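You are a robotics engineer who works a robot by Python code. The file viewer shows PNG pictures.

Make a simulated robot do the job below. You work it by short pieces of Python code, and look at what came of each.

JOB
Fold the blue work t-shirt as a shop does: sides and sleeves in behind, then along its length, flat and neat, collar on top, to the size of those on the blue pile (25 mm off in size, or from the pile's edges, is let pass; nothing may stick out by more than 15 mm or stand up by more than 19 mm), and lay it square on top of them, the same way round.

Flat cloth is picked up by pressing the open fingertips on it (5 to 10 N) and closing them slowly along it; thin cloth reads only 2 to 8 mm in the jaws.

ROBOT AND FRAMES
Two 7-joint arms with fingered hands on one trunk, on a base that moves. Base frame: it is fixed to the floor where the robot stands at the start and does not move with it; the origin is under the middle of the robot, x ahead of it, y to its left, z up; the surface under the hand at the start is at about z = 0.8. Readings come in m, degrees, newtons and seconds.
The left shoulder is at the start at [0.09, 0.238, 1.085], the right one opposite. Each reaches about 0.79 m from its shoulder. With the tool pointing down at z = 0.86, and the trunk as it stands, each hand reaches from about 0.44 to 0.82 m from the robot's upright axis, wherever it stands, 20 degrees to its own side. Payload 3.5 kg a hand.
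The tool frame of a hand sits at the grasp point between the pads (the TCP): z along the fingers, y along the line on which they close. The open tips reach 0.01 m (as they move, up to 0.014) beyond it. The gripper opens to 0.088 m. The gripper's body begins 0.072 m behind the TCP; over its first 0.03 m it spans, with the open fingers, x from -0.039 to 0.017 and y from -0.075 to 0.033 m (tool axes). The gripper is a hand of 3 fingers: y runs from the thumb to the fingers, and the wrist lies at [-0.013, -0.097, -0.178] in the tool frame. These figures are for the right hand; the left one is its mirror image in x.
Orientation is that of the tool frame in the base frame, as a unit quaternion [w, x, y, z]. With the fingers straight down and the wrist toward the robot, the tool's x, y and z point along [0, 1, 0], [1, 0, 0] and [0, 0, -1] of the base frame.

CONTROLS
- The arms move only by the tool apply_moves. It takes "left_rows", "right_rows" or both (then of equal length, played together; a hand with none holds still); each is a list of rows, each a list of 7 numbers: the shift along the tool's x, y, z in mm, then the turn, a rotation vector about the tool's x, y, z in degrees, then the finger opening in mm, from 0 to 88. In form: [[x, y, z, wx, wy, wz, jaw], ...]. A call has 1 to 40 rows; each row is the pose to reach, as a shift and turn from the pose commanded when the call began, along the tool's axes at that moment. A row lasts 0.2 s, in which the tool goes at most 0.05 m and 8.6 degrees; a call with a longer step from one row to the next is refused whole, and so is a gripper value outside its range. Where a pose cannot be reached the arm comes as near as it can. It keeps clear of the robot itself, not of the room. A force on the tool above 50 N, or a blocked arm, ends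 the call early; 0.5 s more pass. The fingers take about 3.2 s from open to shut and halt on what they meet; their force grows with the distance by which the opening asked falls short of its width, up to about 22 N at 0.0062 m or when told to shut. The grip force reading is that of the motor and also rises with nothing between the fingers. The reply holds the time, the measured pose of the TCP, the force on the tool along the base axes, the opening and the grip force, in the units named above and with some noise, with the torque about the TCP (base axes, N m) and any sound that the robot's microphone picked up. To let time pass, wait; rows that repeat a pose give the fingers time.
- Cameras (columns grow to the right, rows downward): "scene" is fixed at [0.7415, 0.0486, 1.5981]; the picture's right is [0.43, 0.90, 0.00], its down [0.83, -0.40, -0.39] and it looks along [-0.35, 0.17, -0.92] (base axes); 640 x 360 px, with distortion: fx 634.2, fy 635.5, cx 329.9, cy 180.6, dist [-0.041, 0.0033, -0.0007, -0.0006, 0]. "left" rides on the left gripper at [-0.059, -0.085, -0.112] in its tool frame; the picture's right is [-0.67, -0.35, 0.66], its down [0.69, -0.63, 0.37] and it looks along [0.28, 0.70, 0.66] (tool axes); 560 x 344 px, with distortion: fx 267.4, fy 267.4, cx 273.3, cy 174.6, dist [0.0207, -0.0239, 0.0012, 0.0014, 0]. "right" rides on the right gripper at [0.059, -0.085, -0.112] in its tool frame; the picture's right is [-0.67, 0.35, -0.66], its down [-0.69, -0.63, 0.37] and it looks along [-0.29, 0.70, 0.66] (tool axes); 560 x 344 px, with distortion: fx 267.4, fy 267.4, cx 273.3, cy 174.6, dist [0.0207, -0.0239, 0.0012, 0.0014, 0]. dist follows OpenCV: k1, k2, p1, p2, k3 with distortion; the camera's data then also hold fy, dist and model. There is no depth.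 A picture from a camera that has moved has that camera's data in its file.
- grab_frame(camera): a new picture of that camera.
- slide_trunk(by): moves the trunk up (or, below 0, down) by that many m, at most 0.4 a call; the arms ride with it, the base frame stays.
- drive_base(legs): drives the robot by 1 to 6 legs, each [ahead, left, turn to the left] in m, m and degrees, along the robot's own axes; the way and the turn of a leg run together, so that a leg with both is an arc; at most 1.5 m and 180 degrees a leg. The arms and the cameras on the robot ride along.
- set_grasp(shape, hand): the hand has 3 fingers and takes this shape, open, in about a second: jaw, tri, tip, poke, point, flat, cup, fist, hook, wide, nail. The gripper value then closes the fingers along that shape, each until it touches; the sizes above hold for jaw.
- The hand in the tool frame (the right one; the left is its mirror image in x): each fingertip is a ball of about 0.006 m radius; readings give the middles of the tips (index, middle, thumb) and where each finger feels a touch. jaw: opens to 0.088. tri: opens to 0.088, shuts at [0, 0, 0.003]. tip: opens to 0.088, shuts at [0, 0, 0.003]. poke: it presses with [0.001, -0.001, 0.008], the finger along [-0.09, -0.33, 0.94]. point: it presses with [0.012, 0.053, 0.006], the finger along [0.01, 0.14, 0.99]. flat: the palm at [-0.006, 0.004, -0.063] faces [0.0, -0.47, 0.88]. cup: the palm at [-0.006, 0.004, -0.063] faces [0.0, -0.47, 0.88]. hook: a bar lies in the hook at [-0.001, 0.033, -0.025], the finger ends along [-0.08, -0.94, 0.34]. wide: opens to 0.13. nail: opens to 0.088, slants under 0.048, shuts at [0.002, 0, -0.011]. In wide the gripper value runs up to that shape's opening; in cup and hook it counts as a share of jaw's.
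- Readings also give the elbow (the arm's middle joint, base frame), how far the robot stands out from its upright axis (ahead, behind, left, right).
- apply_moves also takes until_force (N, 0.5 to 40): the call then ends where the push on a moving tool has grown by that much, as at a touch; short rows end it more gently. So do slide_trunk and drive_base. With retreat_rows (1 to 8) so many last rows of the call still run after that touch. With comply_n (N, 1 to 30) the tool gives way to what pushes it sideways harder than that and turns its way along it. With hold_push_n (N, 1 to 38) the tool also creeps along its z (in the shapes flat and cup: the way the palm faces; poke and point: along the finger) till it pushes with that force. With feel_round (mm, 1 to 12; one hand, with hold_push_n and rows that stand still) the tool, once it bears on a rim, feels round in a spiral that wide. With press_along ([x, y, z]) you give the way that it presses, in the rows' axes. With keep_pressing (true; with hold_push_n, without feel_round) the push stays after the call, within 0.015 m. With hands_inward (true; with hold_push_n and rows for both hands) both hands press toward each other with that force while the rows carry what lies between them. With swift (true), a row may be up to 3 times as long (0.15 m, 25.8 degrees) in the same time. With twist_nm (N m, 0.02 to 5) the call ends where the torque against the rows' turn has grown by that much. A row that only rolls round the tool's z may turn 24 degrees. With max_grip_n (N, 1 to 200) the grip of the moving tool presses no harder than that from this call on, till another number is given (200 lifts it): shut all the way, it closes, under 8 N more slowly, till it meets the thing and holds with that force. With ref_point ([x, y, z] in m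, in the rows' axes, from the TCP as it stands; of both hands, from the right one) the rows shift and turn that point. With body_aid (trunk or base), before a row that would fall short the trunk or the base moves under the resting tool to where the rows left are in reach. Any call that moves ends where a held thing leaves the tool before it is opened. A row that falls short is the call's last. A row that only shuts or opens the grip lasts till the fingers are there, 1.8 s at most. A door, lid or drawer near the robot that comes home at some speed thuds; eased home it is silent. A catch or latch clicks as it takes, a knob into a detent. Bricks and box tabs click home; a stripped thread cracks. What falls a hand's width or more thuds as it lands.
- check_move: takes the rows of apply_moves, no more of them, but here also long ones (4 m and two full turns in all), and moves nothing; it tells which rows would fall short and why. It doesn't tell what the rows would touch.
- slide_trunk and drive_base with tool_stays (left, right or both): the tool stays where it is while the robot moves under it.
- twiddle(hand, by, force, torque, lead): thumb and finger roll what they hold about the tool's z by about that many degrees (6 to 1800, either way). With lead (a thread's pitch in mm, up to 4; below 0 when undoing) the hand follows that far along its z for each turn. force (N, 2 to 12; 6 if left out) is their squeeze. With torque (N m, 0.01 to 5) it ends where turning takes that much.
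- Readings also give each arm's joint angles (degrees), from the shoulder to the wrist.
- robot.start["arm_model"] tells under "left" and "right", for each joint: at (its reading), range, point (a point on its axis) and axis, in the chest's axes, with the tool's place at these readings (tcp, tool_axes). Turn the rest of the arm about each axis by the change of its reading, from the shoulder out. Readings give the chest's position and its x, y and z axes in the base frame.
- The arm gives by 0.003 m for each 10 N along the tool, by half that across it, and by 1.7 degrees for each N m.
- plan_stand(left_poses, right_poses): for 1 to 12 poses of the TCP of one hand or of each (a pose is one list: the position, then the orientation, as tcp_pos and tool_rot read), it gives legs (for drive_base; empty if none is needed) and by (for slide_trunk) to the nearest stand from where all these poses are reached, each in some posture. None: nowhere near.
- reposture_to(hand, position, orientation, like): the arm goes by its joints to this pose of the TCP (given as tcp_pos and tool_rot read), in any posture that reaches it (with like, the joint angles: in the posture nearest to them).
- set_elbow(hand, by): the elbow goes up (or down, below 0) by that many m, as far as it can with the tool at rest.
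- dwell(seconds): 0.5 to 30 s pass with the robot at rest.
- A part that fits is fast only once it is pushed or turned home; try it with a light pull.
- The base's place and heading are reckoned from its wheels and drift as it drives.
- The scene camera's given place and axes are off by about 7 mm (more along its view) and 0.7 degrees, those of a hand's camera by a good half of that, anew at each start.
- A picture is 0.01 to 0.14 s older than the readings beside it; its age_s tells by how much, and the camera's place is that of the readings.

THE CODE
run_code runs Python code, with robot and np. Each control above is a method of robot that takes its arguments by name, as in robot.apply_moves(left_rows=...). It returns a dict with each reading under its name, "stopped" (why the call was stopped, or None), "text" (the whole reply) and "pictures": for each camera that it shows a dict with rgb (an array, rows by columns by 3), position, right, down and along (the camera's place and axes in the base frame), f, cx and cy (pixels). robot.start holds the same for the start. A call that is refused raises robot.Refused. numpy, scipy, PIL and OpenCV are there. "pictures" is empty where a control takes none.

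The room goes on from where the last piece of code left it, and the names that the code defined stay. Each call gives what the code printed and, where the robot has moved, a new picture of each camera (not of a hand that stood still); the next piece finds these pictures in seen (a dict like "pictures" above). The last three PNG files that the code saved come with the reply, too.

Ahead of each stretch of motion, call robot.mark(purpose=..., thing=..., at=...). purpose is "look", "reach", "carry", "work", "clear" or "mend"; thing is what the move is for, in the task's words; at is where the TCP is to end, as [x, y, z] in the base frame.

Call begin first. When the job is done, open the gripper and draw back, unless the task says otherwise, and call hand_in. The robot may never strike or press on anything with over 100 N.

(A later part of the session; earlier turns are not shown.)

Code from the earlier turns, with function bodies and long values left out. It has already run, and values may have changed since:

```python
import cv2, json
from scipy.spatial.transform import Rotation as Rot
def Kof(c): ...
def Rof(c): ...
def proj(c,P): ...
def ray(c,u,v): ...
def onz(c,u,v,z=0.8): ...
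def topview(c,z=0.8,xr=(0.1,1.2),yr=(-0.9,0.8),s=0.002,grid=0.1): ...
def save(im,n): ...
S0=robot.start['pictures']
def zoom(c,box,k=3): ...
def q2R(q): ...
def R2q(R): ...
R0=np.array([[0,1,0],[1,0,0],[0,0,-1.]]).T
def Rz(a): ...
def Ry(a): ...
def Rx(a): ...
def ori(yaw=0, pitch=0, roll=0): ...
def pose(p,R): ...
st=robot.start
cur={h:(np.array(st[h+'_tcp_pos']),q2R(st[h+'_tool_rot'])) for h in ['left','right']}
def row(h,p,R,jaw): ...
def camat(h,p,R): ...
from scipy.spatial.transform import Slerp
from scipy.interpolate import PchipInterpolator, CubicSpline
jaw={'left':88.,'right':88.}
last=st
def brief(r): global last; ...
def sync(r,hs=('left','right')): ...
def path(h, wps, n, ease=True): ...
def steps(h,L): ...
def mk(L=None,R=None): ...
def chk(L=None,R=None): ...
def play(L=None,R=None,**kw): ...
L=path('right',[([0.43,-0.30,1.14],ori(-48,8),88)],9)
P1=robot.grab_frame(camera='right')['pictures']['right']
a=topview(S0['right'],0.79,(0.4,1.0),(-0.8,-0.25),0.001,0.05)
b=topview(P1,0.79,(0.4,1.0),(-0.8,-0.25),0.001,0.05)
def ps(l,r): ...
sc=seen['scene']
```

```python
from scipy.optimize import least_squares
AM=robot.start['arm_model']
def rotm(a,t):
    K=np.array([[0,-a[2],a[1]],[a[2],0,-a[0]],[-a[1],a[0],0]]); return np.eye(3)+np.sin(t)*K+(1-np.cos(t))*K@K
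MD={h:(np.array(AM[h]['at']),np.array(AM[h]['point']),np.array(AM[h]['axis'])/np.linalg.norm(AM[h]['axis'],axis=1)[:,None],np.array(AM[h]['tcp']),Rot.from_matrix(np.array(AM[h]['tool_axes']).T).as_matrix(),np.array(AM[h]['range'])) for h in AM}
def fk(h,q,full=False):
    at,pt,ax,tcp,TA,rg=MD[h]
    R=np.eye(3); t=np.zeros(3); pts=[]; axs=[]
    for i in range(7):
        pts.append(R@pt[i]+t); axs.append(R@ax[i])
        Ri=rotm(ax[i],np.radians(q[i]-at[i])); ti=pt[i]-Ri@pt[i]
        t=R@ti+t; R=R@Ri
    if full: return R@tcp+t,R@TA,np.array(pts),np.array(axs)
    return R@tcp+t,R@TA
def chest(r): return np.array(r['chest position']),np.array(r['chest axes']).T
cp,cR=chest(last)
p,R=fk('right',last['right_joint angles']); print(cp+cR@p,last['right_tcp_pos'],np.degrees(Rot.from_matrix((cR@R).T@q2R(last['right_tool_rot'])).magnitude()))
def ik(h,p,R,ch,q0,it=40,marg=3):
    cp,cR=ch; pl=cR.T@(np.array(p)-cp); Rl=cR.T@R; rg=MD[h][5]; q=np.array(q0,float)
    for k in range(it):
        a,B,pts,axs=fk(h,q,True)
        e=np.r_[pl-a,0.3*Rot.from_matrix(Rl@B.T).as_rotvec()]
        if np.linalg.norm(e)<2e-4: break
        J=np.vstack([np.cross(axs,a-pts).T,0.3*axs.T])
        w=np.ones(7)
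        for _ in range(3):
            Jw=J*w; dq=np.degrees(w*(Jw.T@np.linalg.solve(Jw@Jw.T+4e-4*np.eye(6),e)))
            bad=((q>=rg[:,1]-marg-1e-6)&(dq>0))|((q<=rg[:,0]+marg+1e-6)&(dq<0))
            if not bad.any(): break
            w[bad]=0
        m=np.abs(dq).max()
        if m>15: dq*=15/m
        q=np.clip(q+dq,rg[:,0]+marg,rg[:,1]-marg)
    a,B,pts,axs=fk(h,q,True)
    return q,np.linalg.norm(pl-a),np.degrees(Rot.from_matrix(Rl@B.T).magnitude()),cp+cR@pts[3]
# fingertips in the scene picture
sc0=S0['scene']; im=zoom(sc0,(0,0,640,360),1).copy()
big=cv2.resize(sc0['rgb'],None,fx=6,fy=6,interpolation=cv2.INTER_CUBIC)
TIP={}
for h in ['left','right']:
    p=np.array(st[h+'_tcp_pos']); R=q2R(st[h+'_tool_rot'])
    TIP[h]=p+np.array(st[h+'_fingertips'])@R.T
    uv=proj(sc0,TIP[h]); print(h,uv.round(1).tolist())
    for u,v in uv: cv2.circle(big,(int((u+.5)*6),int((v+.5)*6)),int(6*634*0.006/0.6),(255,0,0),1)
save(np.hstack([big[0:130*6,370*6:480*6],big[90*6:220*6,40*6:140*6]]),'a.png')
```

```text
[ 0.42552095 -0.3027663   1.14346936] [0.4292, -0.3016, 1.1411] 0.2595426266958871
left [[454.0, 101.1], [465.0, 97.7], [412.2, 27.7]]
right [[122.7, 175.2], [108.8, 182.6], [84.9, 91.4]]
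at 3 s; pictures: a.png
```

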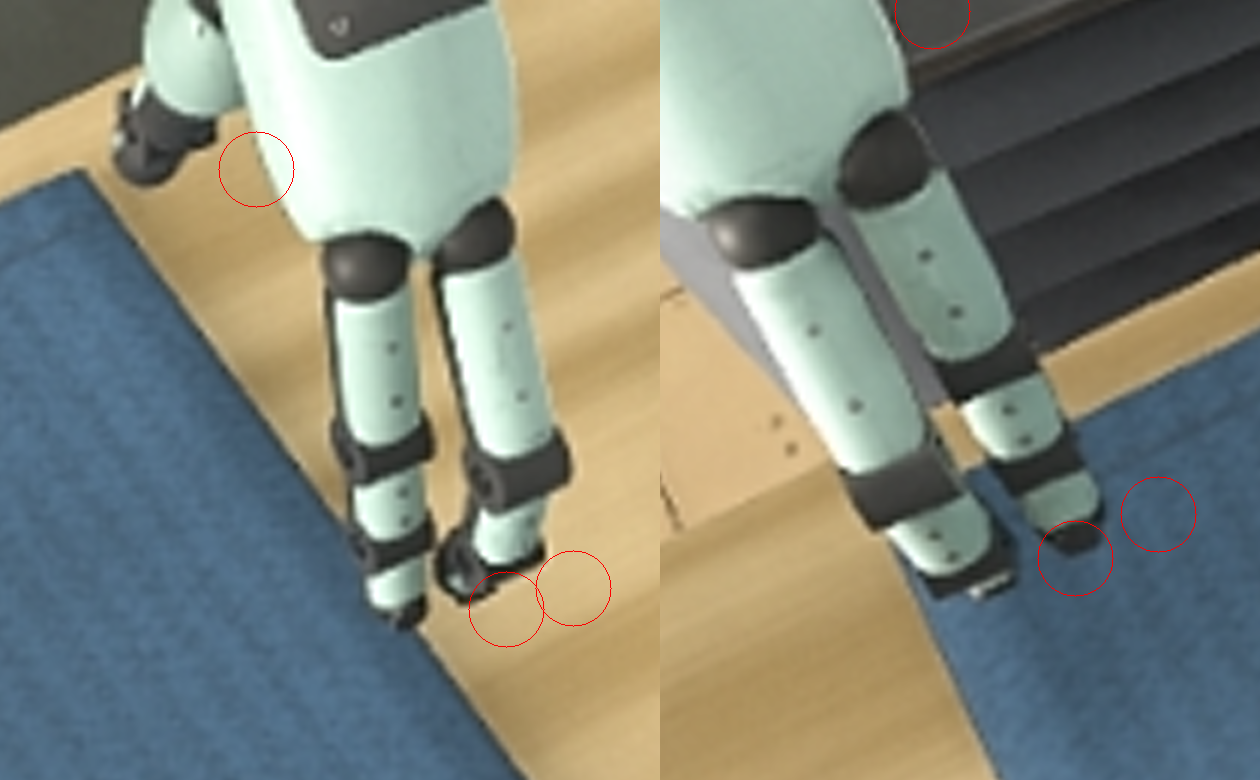

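```python
def zg(c,box,k=6,step=10,pts=None,gain=1.0):
    u0,v0,u1,v1=box
    im=cv2.resize(c['rgb'][v0:v1,u0:u1],None,fx=k,fy=k,interpolation=cv2.INTER_CUBIC)
    im=np.clip(im*gain,0,255).astype(np.uint8)
    for u in range((u0//step+1)*step,u1,step):
        x=int((u-u0+.5)*k); cv2.line(im,(x,0),(x,6),(255,0,0),1); cv2.putText(im,str(u),(x-10,16),0,0.35,(255,0,0),1)
        for v in range((v0//step+1)*step,v1,step): cv2.circle(im,(x,int((v-v0+.5)*k)),1,(255,0,0),-1)
    for v in range((v0//step+1)*step,v1,step):
        y=int((v-v0+.5)*k); cv2.putText(im,str(v),(0,y+4),0,0.35,(255,0,0),1)
    if pts is not None:
        for u,v in proj(c,pts): cv2.circle(im,(int((u-u0+.5)*k),int((v-v0+.5)*k)),4,(0,255,0),1)
    return im
save(np.hstack([zg(S0['left'],(230,0,430,140),4),zg(S0['left'],(220,120,320,260),4,pts=TIP['left'])]),'a.png')
save(np.hstack([zg(S0['right'],(100,0,300,140),4),zg(S0['right'],(225,90,325,230),4,pts=TIP['right'])]),'b.png')
save(np.vstack([zg(S0['scene'],(400,210,640,360),4),np.hstack([zg(S0['left'],(290,284,410,344),4,pts=TIP['left']),zg(S0['right'],(160,284,280,344),4,pts=TIP['right'])])]),'c.png')
```

```text
at 3 s; pictures: a.png, b.png, c.png
```

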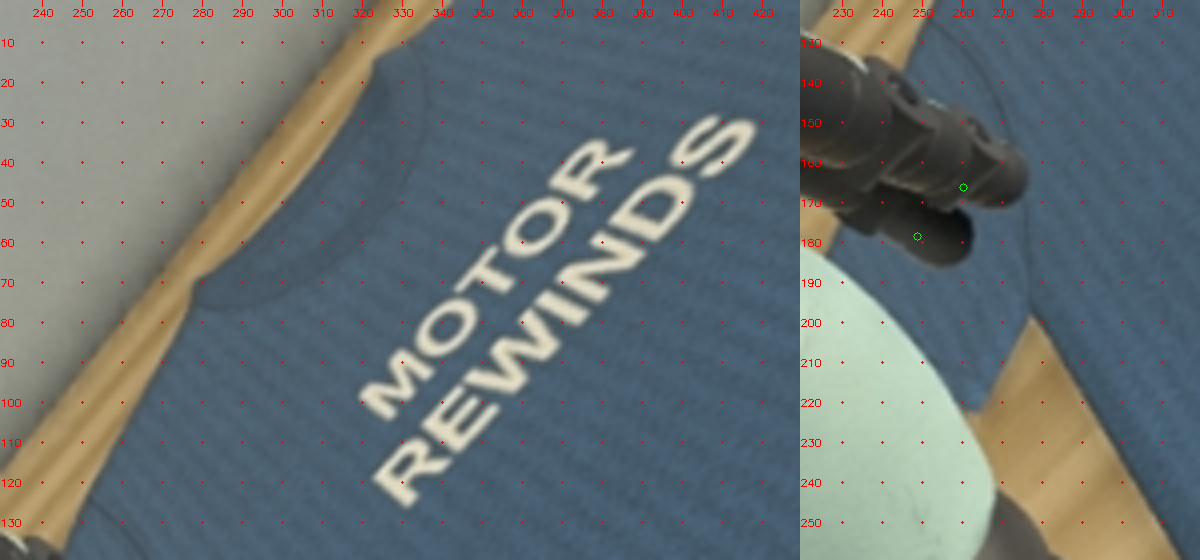

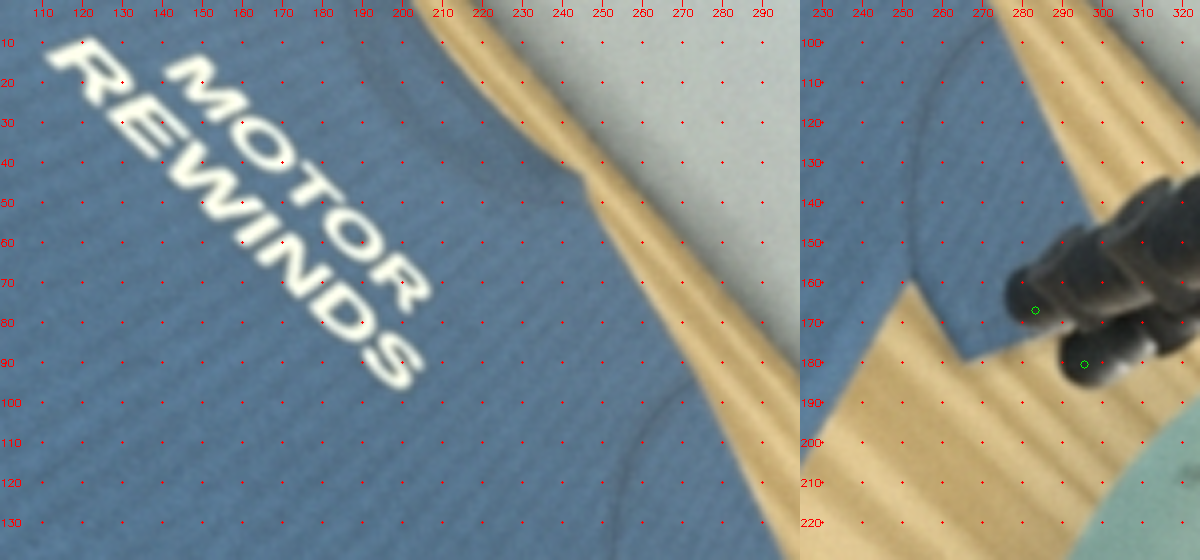

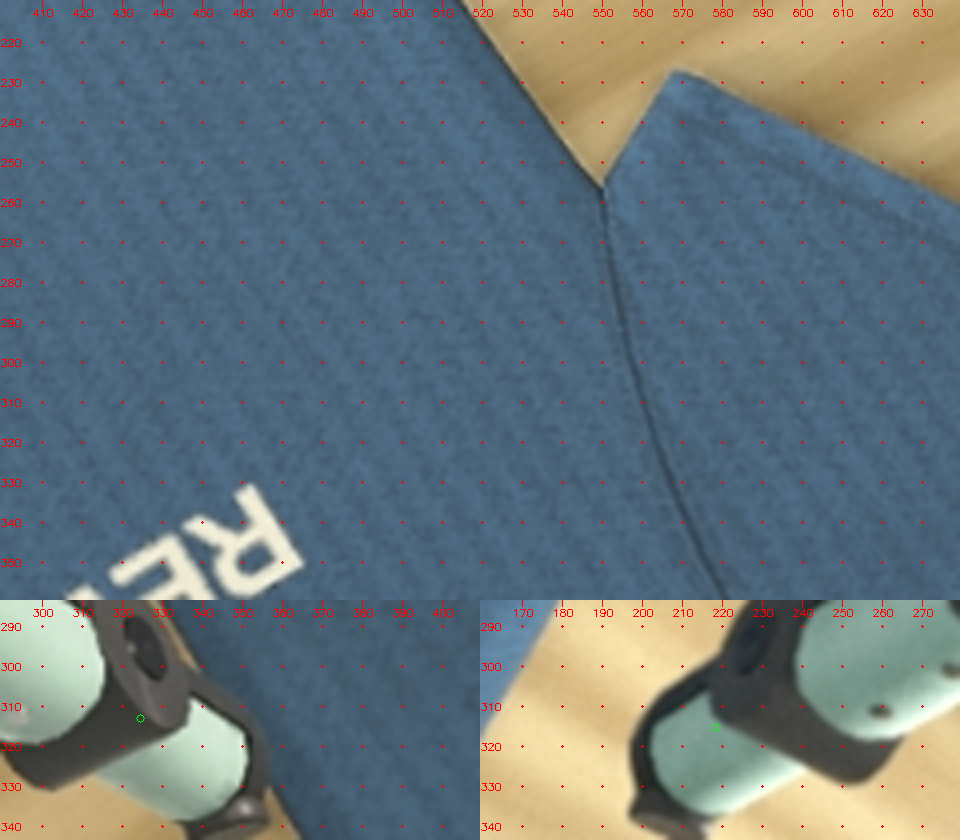

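```python
def corr(c,d):
    c=dict(c); M=Rof(c); c['position']=c['position']+np.array(d[:3])@M
    M=Rot.from_rotvec(d[3:6]).as_matrix()@M; c['right'],c['down'],c['along']=M; return c
# shirt frame: s along its length from the hem, t to the left from its middle line
names=['hem','pit','cufflo','neck','seam']
init={'hem':(0,.245),'pit':(.42,.245),'cufflo':(.4,.3),'neck':(.72,.078),'seam':(.66,.21)}
obs=[('scene','hem',1,(384.2,28.3)),('scene','hem',-1,(77.5,176.5)),('scene','pit',1,(550,256)),('scene','cufflo',1,(568,226.5)),
('left','pit',1,(277.5,198.5)),('left','cufflo',1,(264.3,222.7)),('left','neck',1,(277.7,69.7)),('left','neck',-1,(322.7,14.7)),('left','seam',1,(251,124.5)),
('right','neck',-1,(245.3,43.3)),('right','seam',-1,(273,93.5)),('right','pit',-1,(252.3,159.5)),('right','cufflo',-1,(265.7,180.3))]
free=[[('left',(331.3,126.3)),('right',(110.3,13.8)),('scene',(462.3,330.2))],[('left',(322.3,118.7)),('right',(121.5,8.3)),('scene',(475.7,350.6))],[('left',(388,37.3)),('right',(204,77.7))]]
edges=[('scene',-1,(158.5,358)),('right',-1,(161,312)),('left',1,(364,343)),('scene',1,(515,210))]
# pile print points, picked in the z=0.79 top views
pp=[((0.632,-0.452),(0.622,-0.409)),((0.647,-0.664),(0.632,-0.616)),((0.642,-0.528),(0.628,-0.487)),((0.712,-0.632),(0.699,-0.584))]
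ppo=[(proj(S0['right'],[*a,0.79])[0],proj(P1,[*b,0.79])[0]) for a,b in pp]
tips=[(TIP['left'][0],(436.2,99.5)),(TIP['left'][1],(447.5,95.3)),(TIP['left'][2],(393.7,24.8)),(TIP['right'][0],(107.5,175.7)),(TIP['right'][1],(92.8,183.2))]
def unpack(x):
    D={'scene':x[0:6],'left':x[6:12],'right':x[12:18]}
    return D,x[18],x[19],x[20:23],dict(zip(names,x[23:33].reshape(5,2)))
def sw(T,s,t,z): return np.array([T[0]+s*np.cos(T[2])-t*np.sin(T[2]),T[1]+s*np.sin(T[2])+t*np.cos(T[2]),z])
def res(x,zs=(0.803,0.01)):
    D,z,zp,T,G=unpack(x); C={k:corr(S0[k],D[k]) for k in D}; r=[]
    r+=list(D['scene']/np.array([.005,.005,.008,.01,.01,.01]))
    for h in ['left','right']: r+=list(D[h]/np.array([.003,.003,.004,.006,.006,.006]))
    r+=[(z-zs[0])/zs[1],G['hem'][0]/1e-4]
    for c,n,sg,uv in obs: r+=list((proj(C[c],sw(T,G[n][0],sg*G[n][1],z))[0]-uv)/1.0)
    for f in free:
        Q=np.array([onz(C[c],*uv,z) for c,uv in f]); r+=list(((Q-Q.mean(0))[:,:2]/0.0015).ravel())
    for c,sg,uv in edges:
        q=onz(C[c],*uv,z); a=sw(T,0,sg*G['hem'][1],z); b=sw(T,G['pit'][0],sg*G['pit'][1],z); d=(b-a)/np.linalg.norm(b-a)
        r.append(np.cross(d,q-a)[2]/0.003)
    for P,uv in tips: r+=list((proj(C['scene'],P)[0]-uv)/2)
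    c1=corr(P1,D['right'])
    for a,b in ppo: r+=list((onz(C['right'],*a,zp)-onz(c1,*b,zp))[:2]/0.004)
    for h,uvs in [('left',[(268,163.5),(255.5,178.5)]),('right',[(283.5,163.5),(297,179)])]:
        for P,uv in zip(TIP[h],uvs): r+=list((proj(C[h],P)[0]-uv)/4)
    return np.array(r)
x0=np.r_[np.zeros(18),0.8,0.84,0.26,0.14,0.06,np.array([init[n] for n in names]).ravel()]
sol=least_squares(res,x0,x_scale=0.01)
D,zt,zp,T,G=unpack(sol.x); sd=np.sqrt(np.diag(np.linalg.inv(sol.jac.T@sol.jac)))
print('cost',sol.cost,len(sol.fun)); print({k:np.round(np.r_[v[:3]*1000,np.degrees(v[3:])],2).tolist() for k,v in D.items()})
print('z',zt,zp,'sd',sd[18:23].round(4),'T',T[:2],np.degrees(T[2])); print({k:v.round(4).tolist() for k,v in G.items()})
print(np.round(sol.fun,1))
a=topview(corr(P1,D['right']),zp,(0.42,0.92),(-0.7,-0.25),0.0005,0.05); save(a,'a.png')
a=topview(corr(S0['left'],D['left']),zt,(0.2,1.1),(-0.3,0.7),0.001,0.05); b=topview(corr(S0['right'],D['right']),zt,(0.2,1.1),(-0.3,0.7),0.001,0.05); c=topview(corr(seen['scene'],D['scene']),zt,(0.2,1.1),(-0.3,0.7),0.001,0.05)
m=a.copy(); m[:,540:]=b[:,540:]; k=topview(corr(seen['scene'],D['scene']),zt,(0.2,1.1),(-0.3,0.7),0.001,0).sum(2)>0; m[k]=c[k]; save(m,'b.png')
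```

```text
cost 15.525896238102696 92
{'scene': [6.8, -0.31, -3.86, 0.2, -0.79, -0.61], 'left': [-4.2, 0.4, 1.75, 0.06, 0.27, 0.54], 'right': [0.38, 1.74, 6.43, 0.12, 0.07, 0.1]}
z 0.808521694777363 0.841304189944348 sd [0.003  0.0064 0.0026 0.0017 0.0035] T [0.27786898 0.14883008] 3.2383735134016036
{'hem': [-0.0, 0.2457], 'pit': [0.4089, 0.2475], 'cufflo': [0.3895, 0.2935], 'neck': [0.6942, 0.0765], 'seam': [0.6304, 0.2084]}
[ 1.4 -0.1 -0.5  0.3 -1.4 -1.1 -1.4  0.1  0.4  0.2  0.8  1.6  0.1  0.6
  1.6  0.3  0.2  0.3  0.6 -0.  -0.1  0.5 -0.2 -0.2 -0.3 -0.5  0.3  0.1
 -0.5 -0.7  0.   0.1  0.2  0.4  0.2 -0.1  0.5 -0.1  0.1 -0.7  0.5  0.
  0.  -0.3 -0.6  0.2  0.6 -0.2 -0.7 -0.2  0.1  0.4  1.  -0.6 -0.7  0.6
 -0.2  0.  -1.7  0.   1.7 -0.  -0.1  0.4 -0.  -0.6  0.4 -0.4  0.2 -0.1
  0.7  0.6 -0.3 -0.   0.2  0.  -1.  -0.2  0.1 -0.5 -0.2  0.5 -0.7 -0.6
 -0.1  0.5  0.1 -0.2  0.   0.1 -0.2 -0.3]
at 3 s; pictures: a.png, b.png
```

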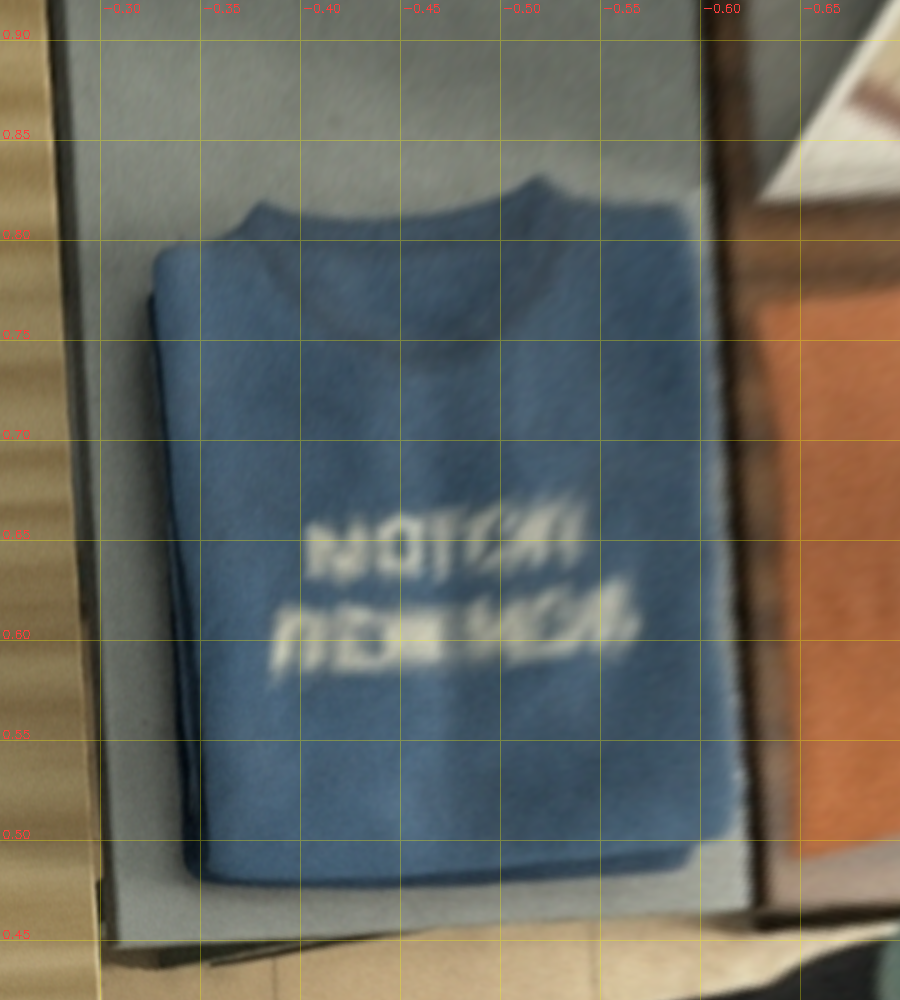

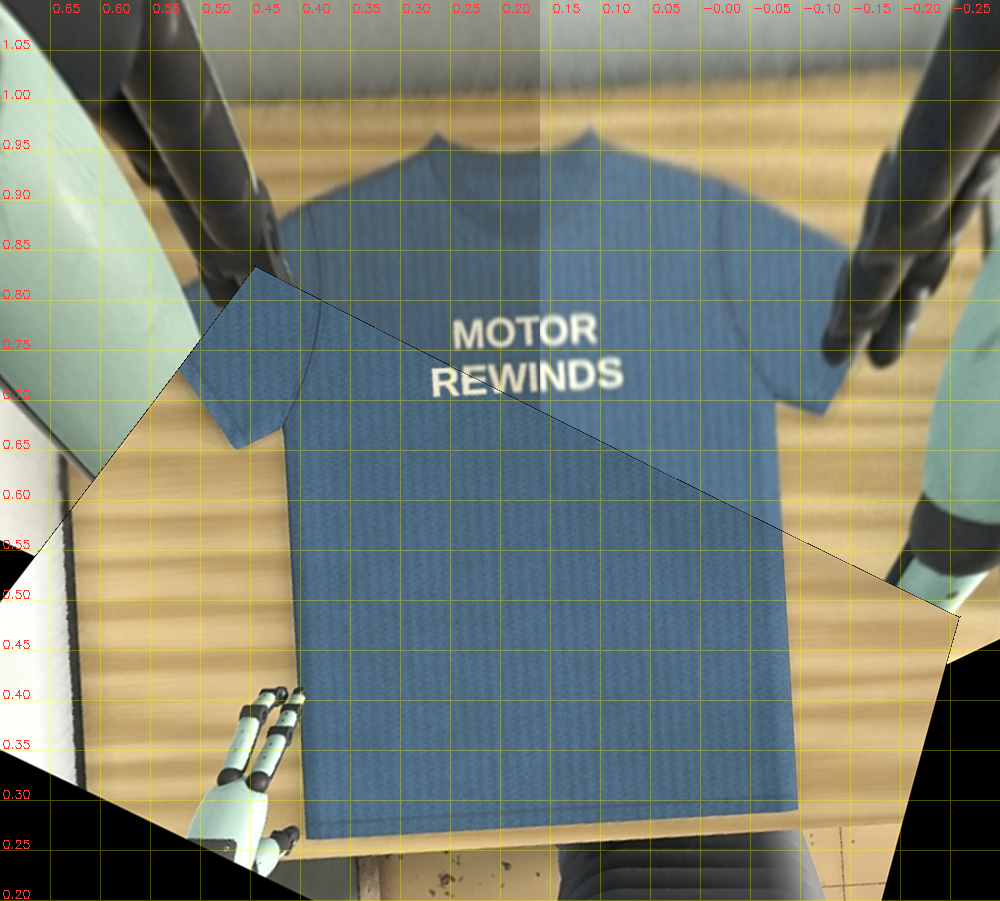

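```python
ZT=0.805
ANG=np.degrees(T[2])
gL=sw(T,0.03,0.14,ZT+0.007); gR=sw(T,0.632,0.14,ZT+0.007)
print(gL,gR)
def torel(p,R,b):  # pose as seen from a base at b=(x,y,heading), put back at the present base
    M=Rz(b[2]).T; return M@(np.array(p)-np.array([b[0],b[1],0]))+np.array([0.0014,0,0]),M@R
ch0=chest(last); qL0=last['left_joint angles']; qR0=last['right_joint angles']
def ikpath(h,p,R,q,ch=None,n=6):
    ch=ch or ch0
    a,B=fk(h,q); a=ch[0]+ch[1]@a; B=ch[1]@B
    sl=Slerp([0,1],Rot.from_matrix([B,R]))
    for t in np.linspace(0,1,n+1)[1:]: q,e,er,el=ik(h,a+(p-a)*t,sl(t).as_matrix(),ch,q,it=25 if t<1 else 80)
    return q,e,er,el
for hd in [45,60,75]:
  for by in [0.05,0.12,0.19]:
    b=(0.07,by,hd); o=[]
    for tl in [0,15,25,35]:
        q,e,er,el=ikpath('right',*torel(gR,ori(90+ANG,0,-tl),b),qR0); o.append((tl,round(e*1000),round(er),round(q[3])))
    q2,e,er,el=ikpath('left',*torel(gL,ori(90+ANG),b),qL0)
    print(b,o,'L',round(e*1000),round(er),q2.round(),np.round(torel(gL,R0,b)[0][:2],2),np.round(torel(gR,R0,b)[0][:2],2))
```

```text
[0.29991245 0.29030122 0.812     ] [0.90095115 0.32430832 0.812     ]
(0.07, 0.05, 45) [(0, 74, 7, 23), (15, 44, 3, 20), (25, 23, 1, 5), (35, 3, 0, 11)] L 1 0 [ 167.  -16. -131.  116.  138.  -39.  169.] [0.33 0.01] [ 0.78 -0.39]
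(0.07, 0.12, 45) [(0, 55, 5, 21), (15, 22, 2, 20), (25, 0, 0, 20), (35, 0, 0, 44)] L 11 3 [ 167.  -17. -121.  108.  149.  -51.  169.] [ 0.28 -0.04] [ 0.73 -0.44]
(0.07, 0.19, 45) [(0, 40, 3, 20), (15, 3, 0, 11), (25, 0, 0, 43), (35, 0, 0, 56)] L 20 6 [ 167.  -20. -114.   99.  157.  -61.  169.] [ 0.23 -0.09] [ 0.68 -0.49]
(0.07, 0.05, 60) [(0, 43, 3, 5), (15, 7, 1, 11), (25, 0, 0, 38), (35, 0, 0, 52)] L 0 0 [ 165.  -17. -122.  106.  132.  -50.  169.] [ 0.32 -0.08] [ 0.65 -0.58]
(0.07, 0.12, 60) [(0, 27, 2, 6), (15, 0, 0, 33), (25, 0, 0, 52), (35, 0, 0, 63)] L 8 2 [ 167.  -20. -112.  100.  141.  -59.  169.] [ 0.26 -0.11] [ 0.59 -0.62]
(0.07, 0.19, 60) [(0, 23, 0, 5), (15, 0, 0, 44), (25, 0, 0, 59), (35, 0, 0, 69)] L 23 6 [ 167.  -20. -104.   95.  147.  -67.  169.] [ 0.2  -0.15] [ 0.53 -0.65]
(0.07, 0.05, 75) [(0, 28, 2, 20), (15, 54, 6, 61), (25, 0, 0, 52), (35, 0, 0, 63)] L 0 0 [ 161.  -20. -112.   95.  126.  -61.  165.] [ 0.29 -0.16] [ 0.48 -0.73]
(0.07, 0.12, 75) [(0, 15, 1, 18), (15, 38, 5, 61), (25, 0, 0, 61), (35, 0, 0, 70)] L 17 2 [ 167.  -20. -102.   97.  131.  -65.  169.] [ 0.23 -0.18] [ 0.41 -0.75]
(0.07, 0.19, 75) [(0, 9, 1, 11), (15, 0, 0, 49), (25, 0, 0, 63), (35, 0, 0, 73)] L 36 7 [167. -20. -95.  95. 136. -71. 169.] [ 0.16 -0.2 ] [ 0.35 -0.77]
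at 3 s; pictures: none, as the robot has not moved
```

```python
rng=np.random.default_rng(0)
def margin(h,q):
    rg=MD[h][5]; return np.minimum(q-rg[:,0],rg[:,1]-q).min()
def allik(h,p,R,ch=None,n=40):
    ch=ch or ch0; rg=MD[h][5]; out=[]
    for i in range(n):
        q,e,er,el=ik(h,p,R,ch,rng.uniform(rg[:,0],rg[:,1]),it=60)
        if e<0.001 and er<0.5: out.append((margin(h,q),q,el))
    out.sort(key=lambda a:-a[0]); return out
b=(0.07,0.05,60)
for yw,tl in [(93,0),(93,-20),(93,-30),(78,0),(78,-20),(-87,0),(3,0)]:
    p,R=torel(gL,ori(yw,0,tl),b)
    o=allik('left',p,R); print(yw,tl,len(o))
    for sg in (1,-1):
        for m,q,el in [a for a in o if a[1][5]*sg>0][:2]: print('   ',round(m),q.round(),el.round(2))
```

```text
93 0 4
    24 [ 122.    1. -103.  107. -132.  108.  -50.] [0.35 0.08 1.16]
    16 [ 113.    2.  -97.  107. -148.  123.  -61.] [0.37 0.1  1.12]
    3 [ 165.  -17. -122.  106.  131.  -50.  169.] [ 0.2  -0.02  1.25]
93 -20 19
    12 [ 120.    3. -105.  119. -152.  109.  -27.] [0.36 0.09 1.15]
    9 [ 118.    3. -104.  120. -155.  113.  -31.] [0.37 0.1  1.14]
    3 [  25.  -11.  -62.  119.   31. -161.  157.] [0.14 0.15 0.8 ]
    3 [   7.  -20.  -60.  118.   -9. -129.  118.] [0.06 0.11 0.81]
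93 -30 21
    19 [  25.   -4.  -66.  123.   84.  145. -141.] [0.15 0.18 0.79]
    19 [  25.   -4.  -66.  123.   84.  145. -141.] [0.14 0.18 0.79]
    18 [  25.   -4.  -66.  123.   19. -145.  154.] [0.14 0.18 0.79]
    10 [   7.  -13.  -62.  123.   -9. -121.  123.] [0.06 0.15 0.79]
78 0 11
    11 [ 113.    5.  -98.  113. -153.  118.  -67.] [0.37 0.11 1.12]
    10 [ 160.  -12. -120.  112.  -98.   51.  -32.] [ 0.22 -0.    1.26]
    3 [ 167.  -16. -122.  111.  113.  -42.  169.] [ 0.19 -0.02  1.26]
    3 [ 167.  -16. -122.  111.  113.  -42.  169.] [ 0.19 -0.02  1.26]
78 -20 12
    9 [  76.   12.  -84.  126.  136.  155. -107.] [0.36 0.2  0.95]
    7 [ 124.    6. -110.  125. -157.   98.  -28.] [0.36 0.1  1.17]
    18 [  93.   13.  -93.  126.   87. -135. -153.] [0.39 0.18 1.03]
    18 [  89.   13.  -92.  126.   87. -139. -153.] [0.38 0.19 1.01]
-87 0 14
    46 [104.  25. -97.  98. -66.  58.  89.] [0.4  0.23 1.11]
    46 [ 97.  26. -90.  98. -77.  65.  92.] [0.4  0.24 1.07]
    38 [ 75.  20. -65.  98. 126. -95. -33.] [0.37 0.25 0.96]
    36 [  64.   13.  -52.   97.  124. -114.  -23.] [0.34 0.23 0.91]
3 0 16
    6 [ 157.   -6. -138.  126.  158.   42.   -6.] [0.25 0.03 1.27]
    3 [ 155.   -4. -137.  126.  161.   41.  -11.] [0.26 0.04 1.27]
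    18 [  32.    1.  -46.  126.   57. -124.   51.] [0.19 0.21 0.8 ]
    18 [  35.    4.  -48.  126.   58. -122.   55.] [0.21 0.22 0.81]
at 3 s; pictures: none, as the robot has not moved
```

```python
def chk1(h,poses):
    r=robot.check_move(**{h+'_rows':[row(h,p,R,50) for p,R in poses]})
    return r['text'].split('\n')[0][:230]
for b in [(0.075,0.0,55),(0.075,0.04,55),(0.075,0.0,62),(0.075,0.04,62),(0.075,-0.03,70)]:
    print(b,np.round(torel(gL,R0,b)[0][:2],2))
    for tl in [25,32,40]:
        p,R=torel(gR,ori(90+ANG-5,0,-tl),b); q,e,er,el=ikpath('right',p,R,qR0)
        print('  R',tl,round(e*1000),q.round(),chk1('right',[(p+[0,0,0.1],R),(p-[0,0,0.008],R)]))
    for yw,tl in [(93,0),(80,0),(80,15)]:
        p,R=torel(gL,ori(yw,0,tl),b); q,e,er,el=ikpath('left',p,R,qL0)
        print('  L',yw,tl,round(e*1000),q.round(),chk1('left',[(p+[0.05,0.05,0.1],R),(p+[0,0,0.1],R),(p-[0,0,0.008],R)]))
```

```text
ht hand would fall short: row 1, 2 (row 1: joint 7 at its end (1 is at the shoulder); short by 0.106 m and 21.0 degrees; the last pose is in reach with the trunk moved by -0.1 m; with body_aid the robot looks for a place from w
  R 32 0 [  93.   48. -144.   28. -154.  -26.  -88.] right hand would fall short: row 1, 2 (row 1: joint 7 at its end (1 is at the shoulder); short by 0.081 m and 15.0 degrees; another posture of the arm reaches the last pose; with body_aid the robot looks for a place from which the
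  R 40 0 [  97.   51. -144.   41. -142.   -9. -116.] right hand would fall short: row 1, 2 (row 1: joint 3, 7 at its end (1 is at the shoulder); short by 0.04 m and 8.0 degrees; another posture of the arm reaches the last pose; with body_aid the robot looks for a place from which th
  L 93 0 0 [ 162.  -14. -133.  112.  126.  -41.  168.] left hand would fall short: row 3 (row 3: the arm would meet the robot's body; short by 0.102 m and 0.0 degrees; another posture of the arm reaches the last pose; with body_aid the robot looks for a place from which the rows are i
  L 80 0 1 [ 167.  -16. -134.  116.  109.  -30.  169.] left hand would fall short: row 3 (row 3: the arm would meet the robot's body; short by 0.08 m and 0.0 degrees; another posture of the arm reaches the last pose; with body_aid the robot looks for a place from which the rows are in
  L 80 15 0 [ 132.    5. -115.  107.  118.  -91.  169.] left hand would fall short: row 3 (row 3: the arm would meet the robot's body; short by 0.015 m and 0.0 degrees; another posture of the arm reaches the last pose; with body_aid the robot looks for a place from which the rows are i
(0.075, 0.04, 55) [ 0.34 -0.04]
  R 25 0 [  94.   54. -144.   32. -150.  -34.  -88.] right hand would fall short: row 1, 2 (row 1: joint 7 at its end (1 is at the shoulder); short by 0.103 m and 21.0 degrees; another posture of the arm reaches the last pose; with body_aid the robot looks for a place from which the
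  R 32 0 [  98.   57. -144.   44. -147.  -18. -105.] right hand would fall short: row 1, 2 (row 1: joint 3, 7 at its end (1 is at the shoulder); short by 0.074 m and 14.0 degrees; another posture of the arm reaches the last pose; with body_aid the robot looks for a place from which 
  R 40 0 [  97.   61. -136.   53. -122.   -3. -150.] right hand would fall short: row 1, 2 (row 1: joint 3, 7 at its end (1 is at the shoulder); short by 0.027 m and 6.0 degrees; another posture of the arm reaches the last pose; with body_aid the robot looks for a place from which t
  L 93 0 0 [ 166.  -16. -126.  111.  132.  -44.  169.] left hand would fall short: row 2, 3 (row 2: the arm would meet the robot's body; short by 0.031 m and 0.0 degrees; another posture of the arm reaches the last pose; with body_aid the robot looks for a place from which the rows ar
  L 80 0 3 [ 167.  -15. -127.  115.  116.  -38.  169.] left hand would fall short: row 3 (row 3: the arm would meet the robot's body; short by 0.107 m and 0.0 degrees; the last pose is in reach with the trunk moved by -0.05 m; with body_aid the robot looks for a place from which the r
  L 80 15 0 [ 140.   -3. -116.  106.  124.  -83.  168.] left hand would fall short: row 2, 3 (row 2: the arm would meet the robot's body; short by 0.01 m and 0.0 degrees; another posture of the arm reaches the last pose; with body_aid the robot looks for a place from which the rows are
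(0.075, 0.0, 62) [ 0.36 -0.06]
  R 25 0 [  92.   60. -144.   32. -149.  -33.  -87.] right hand would fall short: row 1, 2 (row 1: joint 3, 7 at its end (1 is at the shoulder); short by 0.109 m and 19.0 degrees; another posture of the arm reaches the last pose; with body_aid the robot looks for a place from which 
  R 32 0 [  96.   63. -144.   44. -147.  -17. -104.] right hand would fall short: row 1, 2 (row 1: joint 3, 7 at its end (1 is at the shoulder); short by 0.079 m and 14.0 degrees; another posture of the arm reaches the last pose; with body_aid the robot looks for a place from which 
  R 40 0 [  95.   67. -134.   53. -125.   -2. -147.] right hand would fall short: row 1, 2 (row 1: joint 3, 7 at its end (1 is at the shoulder); short by 0.028 m and 5.0 degrees; another posture of the arm reaches the last pose; with body_aid the robot looks for a place from which t
  L 93 0 0 [ 161.  -14. -128.  106.  125.  -46.  166.] left hand would fall short: row 2, 3 (row 2: the arm would meet the robot's body; short by 0.007 m and 0.0 degrees; the last pose is in reach with the trunk moved by -0.05 m; with body_aid the robot looks for a place from which th
  L 80 0 0 [ 165.  -15. -130.  111.  108.  -36.  167.] left hand would fall short: row 3 (row 3: the arm would meet the robot's body; short by 0.081 m and 0.0 degrees; the last pose is in reach with the trunk moved by -0.05 m; with body_aid the robot looks for a place from which the r
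  L 80 15 0 [ 124.    2. -107.  101.  117. -104.  169.] every row is in reach
(0.075, 0.04, 62) [ 0.33 -0.08]
  R 25 0 [  96.   68. -143.   45. -148.  -27.  -98.] right hand would fall short: row 1, 2 (row 1: joint 7 at its end (1 is at the shoulder); short by 0.113 m and 20.0 degrees; another posture of the arm reaches the last pose; with body_aid the robot looks for a place from which the
  R 32 0 [  99.   70. -144.   54. -138.  -14. -120.] right hand would fall short: row 1, 2 (row 1: joint 3, 7 at its end (1 is at the shoulder); short by 0.079 m and 14.0 degrees; another posture of the arm reaches the last pose; with body_aid the robot looks for a place from which 
  R 40 0 [  90.   77. -122.   62. -144.    3. -141.] right hand would fall short: row 1 (row 1: joint 3, 7 at its end (1 is at the shoulder); short by 0.022 m and 4.0 degrees; another posture of the arm reaches the last pose; with body_aid the robot looks for a place from which the 
  L 93 0 0 [ 164.  -16. -122.  106.  129.  -50.  168.] left hand would fall short: row 2, 3 (row 2: the arm would meet the robot's body; short by 0.044 m and 0.0 degrees; another posture of the arm reaches the last pose; with body_aid the robot looks for a place from which the rows ar
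  L 80 0 0 [ 167.  -16. -122.  111.  113.  -42.  169.] left hand would fall short: row 2, 3 (row 2: the arm would meet the robot's body; short by 0.01 m and 0.0 degrees; the last pose is in reach with the trunk moved by -0.05 m; with body_aid the robot looks for a place from which the
  L 80 15 0 [ 135.   -6. -110.  100.  122.  -92.  167.] left hand would fall short: row 2, 3 (row 2: the arm would meet the robot's body; short by 0.024 m and 0.0 degrees; another posture of the arm reaches the last pose; with body_aid the robot looks for a place from which the rows ar
(0.075, -0.03, 70) [ 0.38 -0.1 ]
  R 25 0 [  90.   68. -143.   36. -147.  -31.  -90.] right hand would fall short: row 1, 2 (row 1: joint 3, 7 at its end (1 is at the shoulder); short by 0.123 m and 19.0 degrees; another posture of the arm reaches the last pose; with body_aid the robot looks for a place from which 
  R 32 0 [  94.   71. -144.   47. -143.  -17. -108.] right hand would fall short: row 1, 2 (row 1: joint 3, 7 at its end (1 is at the shoulder); short by 0.092 m and 14.0 degrees; another posture of the arm reaches the last pose; with body_aid the robot looks for a place from which 
  R 40 0 [  90.   76. -129.   55. -136.   -0. -140.] right hand would fall short: row 1, 2 (row 1: joint 3, 7 at its end (1 is at the shoulder); short by 0.034 m and 5.0 degrees; another posture of the arm reaches the last pose; with body_aid the robot looks for a place from which t
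  L 93 0 0 [ 148.   -8. -122.   99.  115.  -62.  167.] left hand would fall short: row 2, 3 (row 2: the arm would meet the robot's body; short by 0.004 m and 0.0 degrees; the last pose is in reach with the trunk moved by -0.05 m; with body_aid the robot looks for a place from which th
  L 80 0 0 [ 124.    5. -108.  105.   96.  -90.  169.] every row is in reach
  L 80 15 0 [ 107.    2.  -93.   93.  110. -128.  166.] every row is in reach
at 3 s; pictures: scene
```

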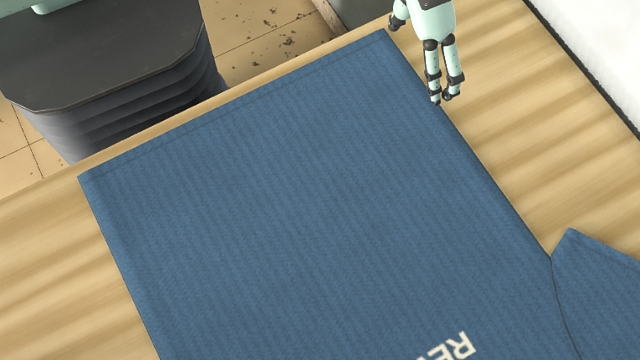

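```python
def seg_d(a,b,c,d):
    t=np.linspace(0,1,8)[:,None]; A=a+(b-a)*t; B=c+(d-c)*t
    return np.linalg.norm(A[:,None]-B[None],axis=2).min()
def bodyclr(h,q):
    a,B,pts,axs=fk(h,q,True)
    t0,t1=np.array([0,0,0.3]),np.array([0,0,-0.3])
    return min(seg_d(pts[3],pts[5],t0,t1),seg_d(pts[5],a,t0,t1),seg_d((pts[2]+pts[3])/2,pts[3],t0,t1))
def show(h,p,R,ch=None,n=50):
    o=allik(h,p,R,ch,n)
    for sg in (1,-1):
        for m,q,el in [a for a in o if a[1][5]*sg>0][:2]: print('    ',round(m),q.round(),el.round(2),round(bodyclr(h,q),2))
b=(0.075,0.0,65)
for yw,tl in [(93,30),(75,25),(60,20)]:
    p,R=torel(gR,ori(yw,0,-tl),b); print('R',yw,tl,p.round(2)); show('right',p,R)
for yw,tl in [(93,0),(75,0)]:
    p,R=torel(gL,ori(yw,0,tl),b); print('L',yw,tl,p.round(2)); show('left',p,R)
for p,R in [([0.76,-0.3,1.33],ori(0,70)),([0.5,-0.3,1.0],ori(0,30)),([0.27,-0.3,0.815],ori(0,0)),([0.5,-0.3,0.815],ori(0,0))]:
    print('R',p); show('right',np.array(p),R)
```

```text
R 93 30 [ 0.64 -0.61  0.81]
     42 [ 74.  74. -91.  44. -47.  27.  98.] [ 0.28 -0.48  1.07] 0.43
     42 [ 70.  74. -80.  44. -59.  30. 102.] [ 0.27 -0.48  1.06] 0.43
     42 [ 78.  31.  98.  44.  -4. -74. -90.] [ 0.36 -0.35  1.  ] 0.39
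     42 [ 77.  31.  97.  44.  -3. -74. -89.] [ 0.36 -0.35  1.  ] 0.39
R 75 25 [ 0.64 -0.61  0.81]
     35 [ 79.  28.  96.  46. 129.  65.  75.] [ 0.37 -0.34  1.  ] 0.38
     30 [  84.   72. -108.   46.  -65.   23.  142.] [ 0.29 -0.46  1.09] 0.43
     44 [ 68.  30.  71.  46.   6. -71. -55.] [ 0.34 -0.35  0.97] 0.39
     43 [ 60.  69. -51.  45.  89. -42. -16.] [ 0.27 -0.48  1.03] 0.43
R 60 20 [ 0.64 -0.61  0.81]
     36 [ 75.  28.  84.  43. 128.  64. 102.] [ 0.36 -0.34  0.99] 0.39
     26 [ 69.  30.  69.  43. 138.  68. 108.] [ 0.35 -0.35  0.97] 0.39
     41 [  83.   70. -104.   43.  110.  -31.    5.] [ 0.3  -0.46  1.09] 0.42
     41 [ 78.  70. -90.  43. 101. -36.   7.] [ 0.29 -0.46  1.07] 0.43
L 93 0 [ 0.36 -0.08  0.81]
     23 [ 133.    0. -111.  105. -120.   87.  -48.] [0.33 0.07 1.2 ] 0.23
     20 [ 115.    5. -100.  105. -144.  113.  -63.] [0.37 0.11 1.13] 0.27
     6 [ 158.  -13. -125.  104.  123.  -51.  166.] [ 0.23 -0.    1.25] 0.14
     4 [  90.    6.  -83.  105.  121. -160. -149.] [0.38 0.15 1.01] 0.27
L 75 0 [ 0.36 -0.08  0.81]
     23 [ 123.    7. -107.  112. -141.   94.  -61.] [0.36 0.11 1.18] 0.26
     23 [ 141.   -0. -117.  112. -122.   70.  -45.] [0.31 0.06 1.23] 0.21
     7 [  31.  -16.  -52.  111.   34. -157.  121.] [0.17 0.12 0.82] 0.21
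     5 [  27.  -18.  -51.  111.   23. -150.  110.] [0.15 0.11 0.82] 0.2
R [0.76, -0.3, 1.33]
     5 [127.   1.  99.  72. 159.  54.  85.] [ 0.36 -0.13  1.2 ] 0.26
     3 [ 149.   60. -144.   71.  161.   32.  -36.] [ 0.28 -0.36  1.31] 0.34
     69 [ 88.  50. -17.  71.  29. -42.  42.] [ 0.36 -0.38  1.1 ] 0.4
     67 [ 87.  44.  -7.  70.  29. -44.  33.] [ 0.37 -0.36  1.09] 0.39
R [0.5, -0.3, 1.0]
     3 [ 34.  24.  20. 140. 161. 120. 149.] [ 0.23 -0.35  0.84] 0.36
     3 [ 34.  24.  20. 140. 161. 120. 149.] [ 0.23 -0.35  0.84] 0.36
     9 [-49. 115.  57. 135.  40. -58. 111.] [ 0.14 -0.51  1.19] 0.42
     9 [-42. 115.  51. 135.  40. -57. 111.] [ 0.14 -0.51  1.19] 0.42
R [0.27, -0.3, 0.815]
R [0.5, -0.3, 0.815]
     23 [ 31.   0.  25. 121. 138. 127. 120.] [ 0.2  -0.24  0.8 ] 0.29
     12 [ 26.  15.  14. 121. 152. 123. 139.] [ 0.18 -0.31  0.81] 0.32
     24 [  24.   31.    4.  120.   63. -114.   55.] [ 0.18 -0.39  0.83] 0.36
     23 [  26.   17.   13.  121.   58. -122.   45.] [ 0.18 -0.32  0.81] 0.33
at 3 s; pictures: none, as the robot has not moved
```

```python
import time
def cost(h,q,ch):
    rg=MD[h][5]; m=np.minimum(q-rg[:,0],rg[:,1]-q); a,B,pts,axs=fk(h,q,True)
    el=ch[0]+ch[1]@pts[3]
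    return np.sum(np.exp(-m/12))+np.exp(-(el[2]-0.9)/0.04)+np.exp(-(bodyclr(h,q)-0.17)/0.02)
def relax(h,p,R,ch,q,n=6,stp=5):
    q,e,er,el=ik(h,p,R,ch,q,it=50)
    for k in range(n):
        a,B,pts,axs=fk(h,q,True); J=np.vstack([np.cross(axs,a-pts).T,axs.T]); nv=np.linalg.svd(J)[2][-1]
        best=(cost(h,q,ch)+e*1000,q,e,er,el)
        for s in (stp,-stp):
            o=ik(h,p,R,ch,q+s*nv,it=12); c=cost(h,o[0],ch)+o[1]*1000*(o[1]>5e-4)
            if c<best[0]-1e-4: best=(c,)+o
        if best[1] is q: break
        _,q,e,er,el=best
    return q,e,er,el
def trace(h,keys,q,n=5,verbose=True):
    out=[]
    for i,(p,R,ch) in enumerate(keys):
        worst=0
        if i==0: q,e,er,el=relax(h,np.array(p),R,ch,q,n=15)
        else:
            p0,Ra,c0=keys[i-1]; sl=Slerp([0,1],Rot.from_matrix([Ra,R])); sc_=Slerp([0,1],Rot.from_matrix([c0[1],ch[1]]))
            for t in np.linspace(0,1,n+1)[1:]:
                q,e,er,el=relax(h,np.array(p0)+(np.array(p)-p0)*t,sl(t).as_matrix(),(c0[0]+(ch[0]-c0[0])*t,sc_(t).as_matrix()),q,n=3); worst=max(worst,e)
        out.append(q)
        if verbose: print(' ',h,np.round(p,2),'err',round(max(e,worst)*1000),'m',round(margin(h,q)),q.round(),'el',el.round(2),'clr',round(bodyclr(h,q),2))
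    return out
chU=(np.array([0.0,0,1.29]),np.eye(3))
b=(0.075,0.0,63)
pL,RL=torel(gL,ori(86),b); pR,RR=torel(gR,ori(82,0,-27),b)
print(pL,pR)
def about(R,yaw,pitch): # pitch about the ridge, then yaw
    return Rz(yaw)@Ry(-pitch)@R
RL0=ori(86-93.2); RR0=ori(82-93.2,0,-27); a0=93.2-63
def ridge(c,yaw,z,half=0.301):
    d=Rz(yaw)@np.array([0,1.,0]); c=np.array([c[0],c[1],z]); return c+half*d,c-half*d
c0=(pL+pR)[:2]/2
K=[(c0,a0,0.95,0,ch0),(c0,a0,0.812,0,ch0),(c0,a0,1.0,15,ch0),(c0+[0.06,0.1],a0-8,1.16,45,ch0),(c0+[0.06,0.1],a0-8,1.36,45,chU),((0.77,0),0,1.33,70,chU),((0.52,0),0,1.07,35,chU),((0.27,0),0,0.82,10,chU),((0.27,0),0,0.815,25,chU)]
qs={}
qs['left']=trace('left',[(ridge(c,y,z)[0],about(RL0,y,pt),ch) for c,y,z,pt,ch in K],[123,7,-107,112,-141,94,-61])
qs['right']=trace('right',[(ridge(c,y,z)[1],about(RR0,y,pt),ch) for c,y,z,pt,ch in K],[60,69,-51,45,89,-42,-16])
```

```text
[ 0.3621684  -0.06860446  0.812     ] [ 0.6653348  -0.58869497  0.812     ]
  left [ 0.36 -0.07  0.95] err 0 m 30 [ 135.   19.  -93.  114. -125.  108.  -71.] el [0.34 0.15 1.26] clr 0.23
  left [ 0.36 -0.07  0.81] err 0 m 29 [ 125.    6. -108.  109. -133.   96.  -54.] el [0.36 0.1  1.18] clr 0.26
  left [ 0.36 -0.07  1.  ] err 0 m 27 [ 143.   15.  -91.  113. -134.  125.  -80.] el [0.31 0.12 1.29] clr 0.2
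  left [0.46 0.05 1.16] err 0 m 9 [ 161.   41. -108.  128. -154.  121.  -97.] el [0.25 0.24 1.37] clr 0.2
  left [0.46 0.05 1.36] err 0 m 16 [ 151.   36. -115.  122. -148.  105.  -88.] el [0.2  0.22 1.59] clr 0.26
  left [0.77 0.3  1.33] err 50 m 3 [  57.   37.  -13.   62. -161.   10. -169.] el [0.31 0.37 1.2 ] clr 0.39
  left [0.52 0.3  1.07] err 19 m 3 [   5.   51.   -6.  117. -161.   45. -169.] el [0.09 0.47 1.1 ] clr 0.4
  left [0.27 0.3  0.82] err 23 m 3 [ -33.   46.  -15.  114. -161.   23. -169.] el [-0.1   0.44  1.11] clr 0.38
  left [0.27 0.3  0.82] err 23 m 3 [ -38.   36.  -13.  106. -161.   -4. -169.] el [-0.13  0.4   1.09] clr 0.35
  right [ 0.67 -0.59  0.95] err 0 m 48 [ 74.  76. -51.  50.  99. -58. -21.] el [ 0.27 -0.48  1.09] clr 0.43
  right [ 0.67 -0.59  0.81] err 0 m 41 [ 69.  69. -71.  43. 109. -34. -33.] el [ 0.29 -0.47  1.05] clr 0.43
  right [ 0.67 -0.59  1.  ] err 0 m 55 [ 65.  81. -37.  57. 103. -51. -22.] el [ 0.24 -0.5   1.09] clr 0.44
  right [ 0.69 -0.51  1.16] err 0 m 61 [ 67.  86. -30.  78.  69. -38.  27.] el [ 0.22 -0.51  1.12] clr 0.44
  right [ 0.69 -0.51  1.36] err 0 m 65 [ 57.  63. -12.  67.  64. -49.  10.] el [ 0.25 -0.47  1.27] clr 0.43
  right [ 0.77 -0.3   1.33] err 0 m 60 [ 72.  39. -49.  62.  -8. -71. 105.] el [ 0.34 -0.34  1.26] clr 0.39
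  right [ 0.52 -0.3   1.07] err 0 m 24 [  26.   46.  -38.  120.   17. -110.   95.] el [ 0.18 -0.44  1.11] clr 0.39
  right [ 0.27 -0.3   0.82] err 0 m 25 [  -7.   46.  -56.  119.   -1. -104.  106.] el [ 0.02 -0.44  1.06] clr 0.27
  right [ 0.27 -0.3   0.82] err 0 m 32 [-11.  44. -59. 112. -23. -99. 118.] el [-0.01 -0.43  1.06] clr 0.26
at 3 s; pictures: none, as the robot has not moved
```

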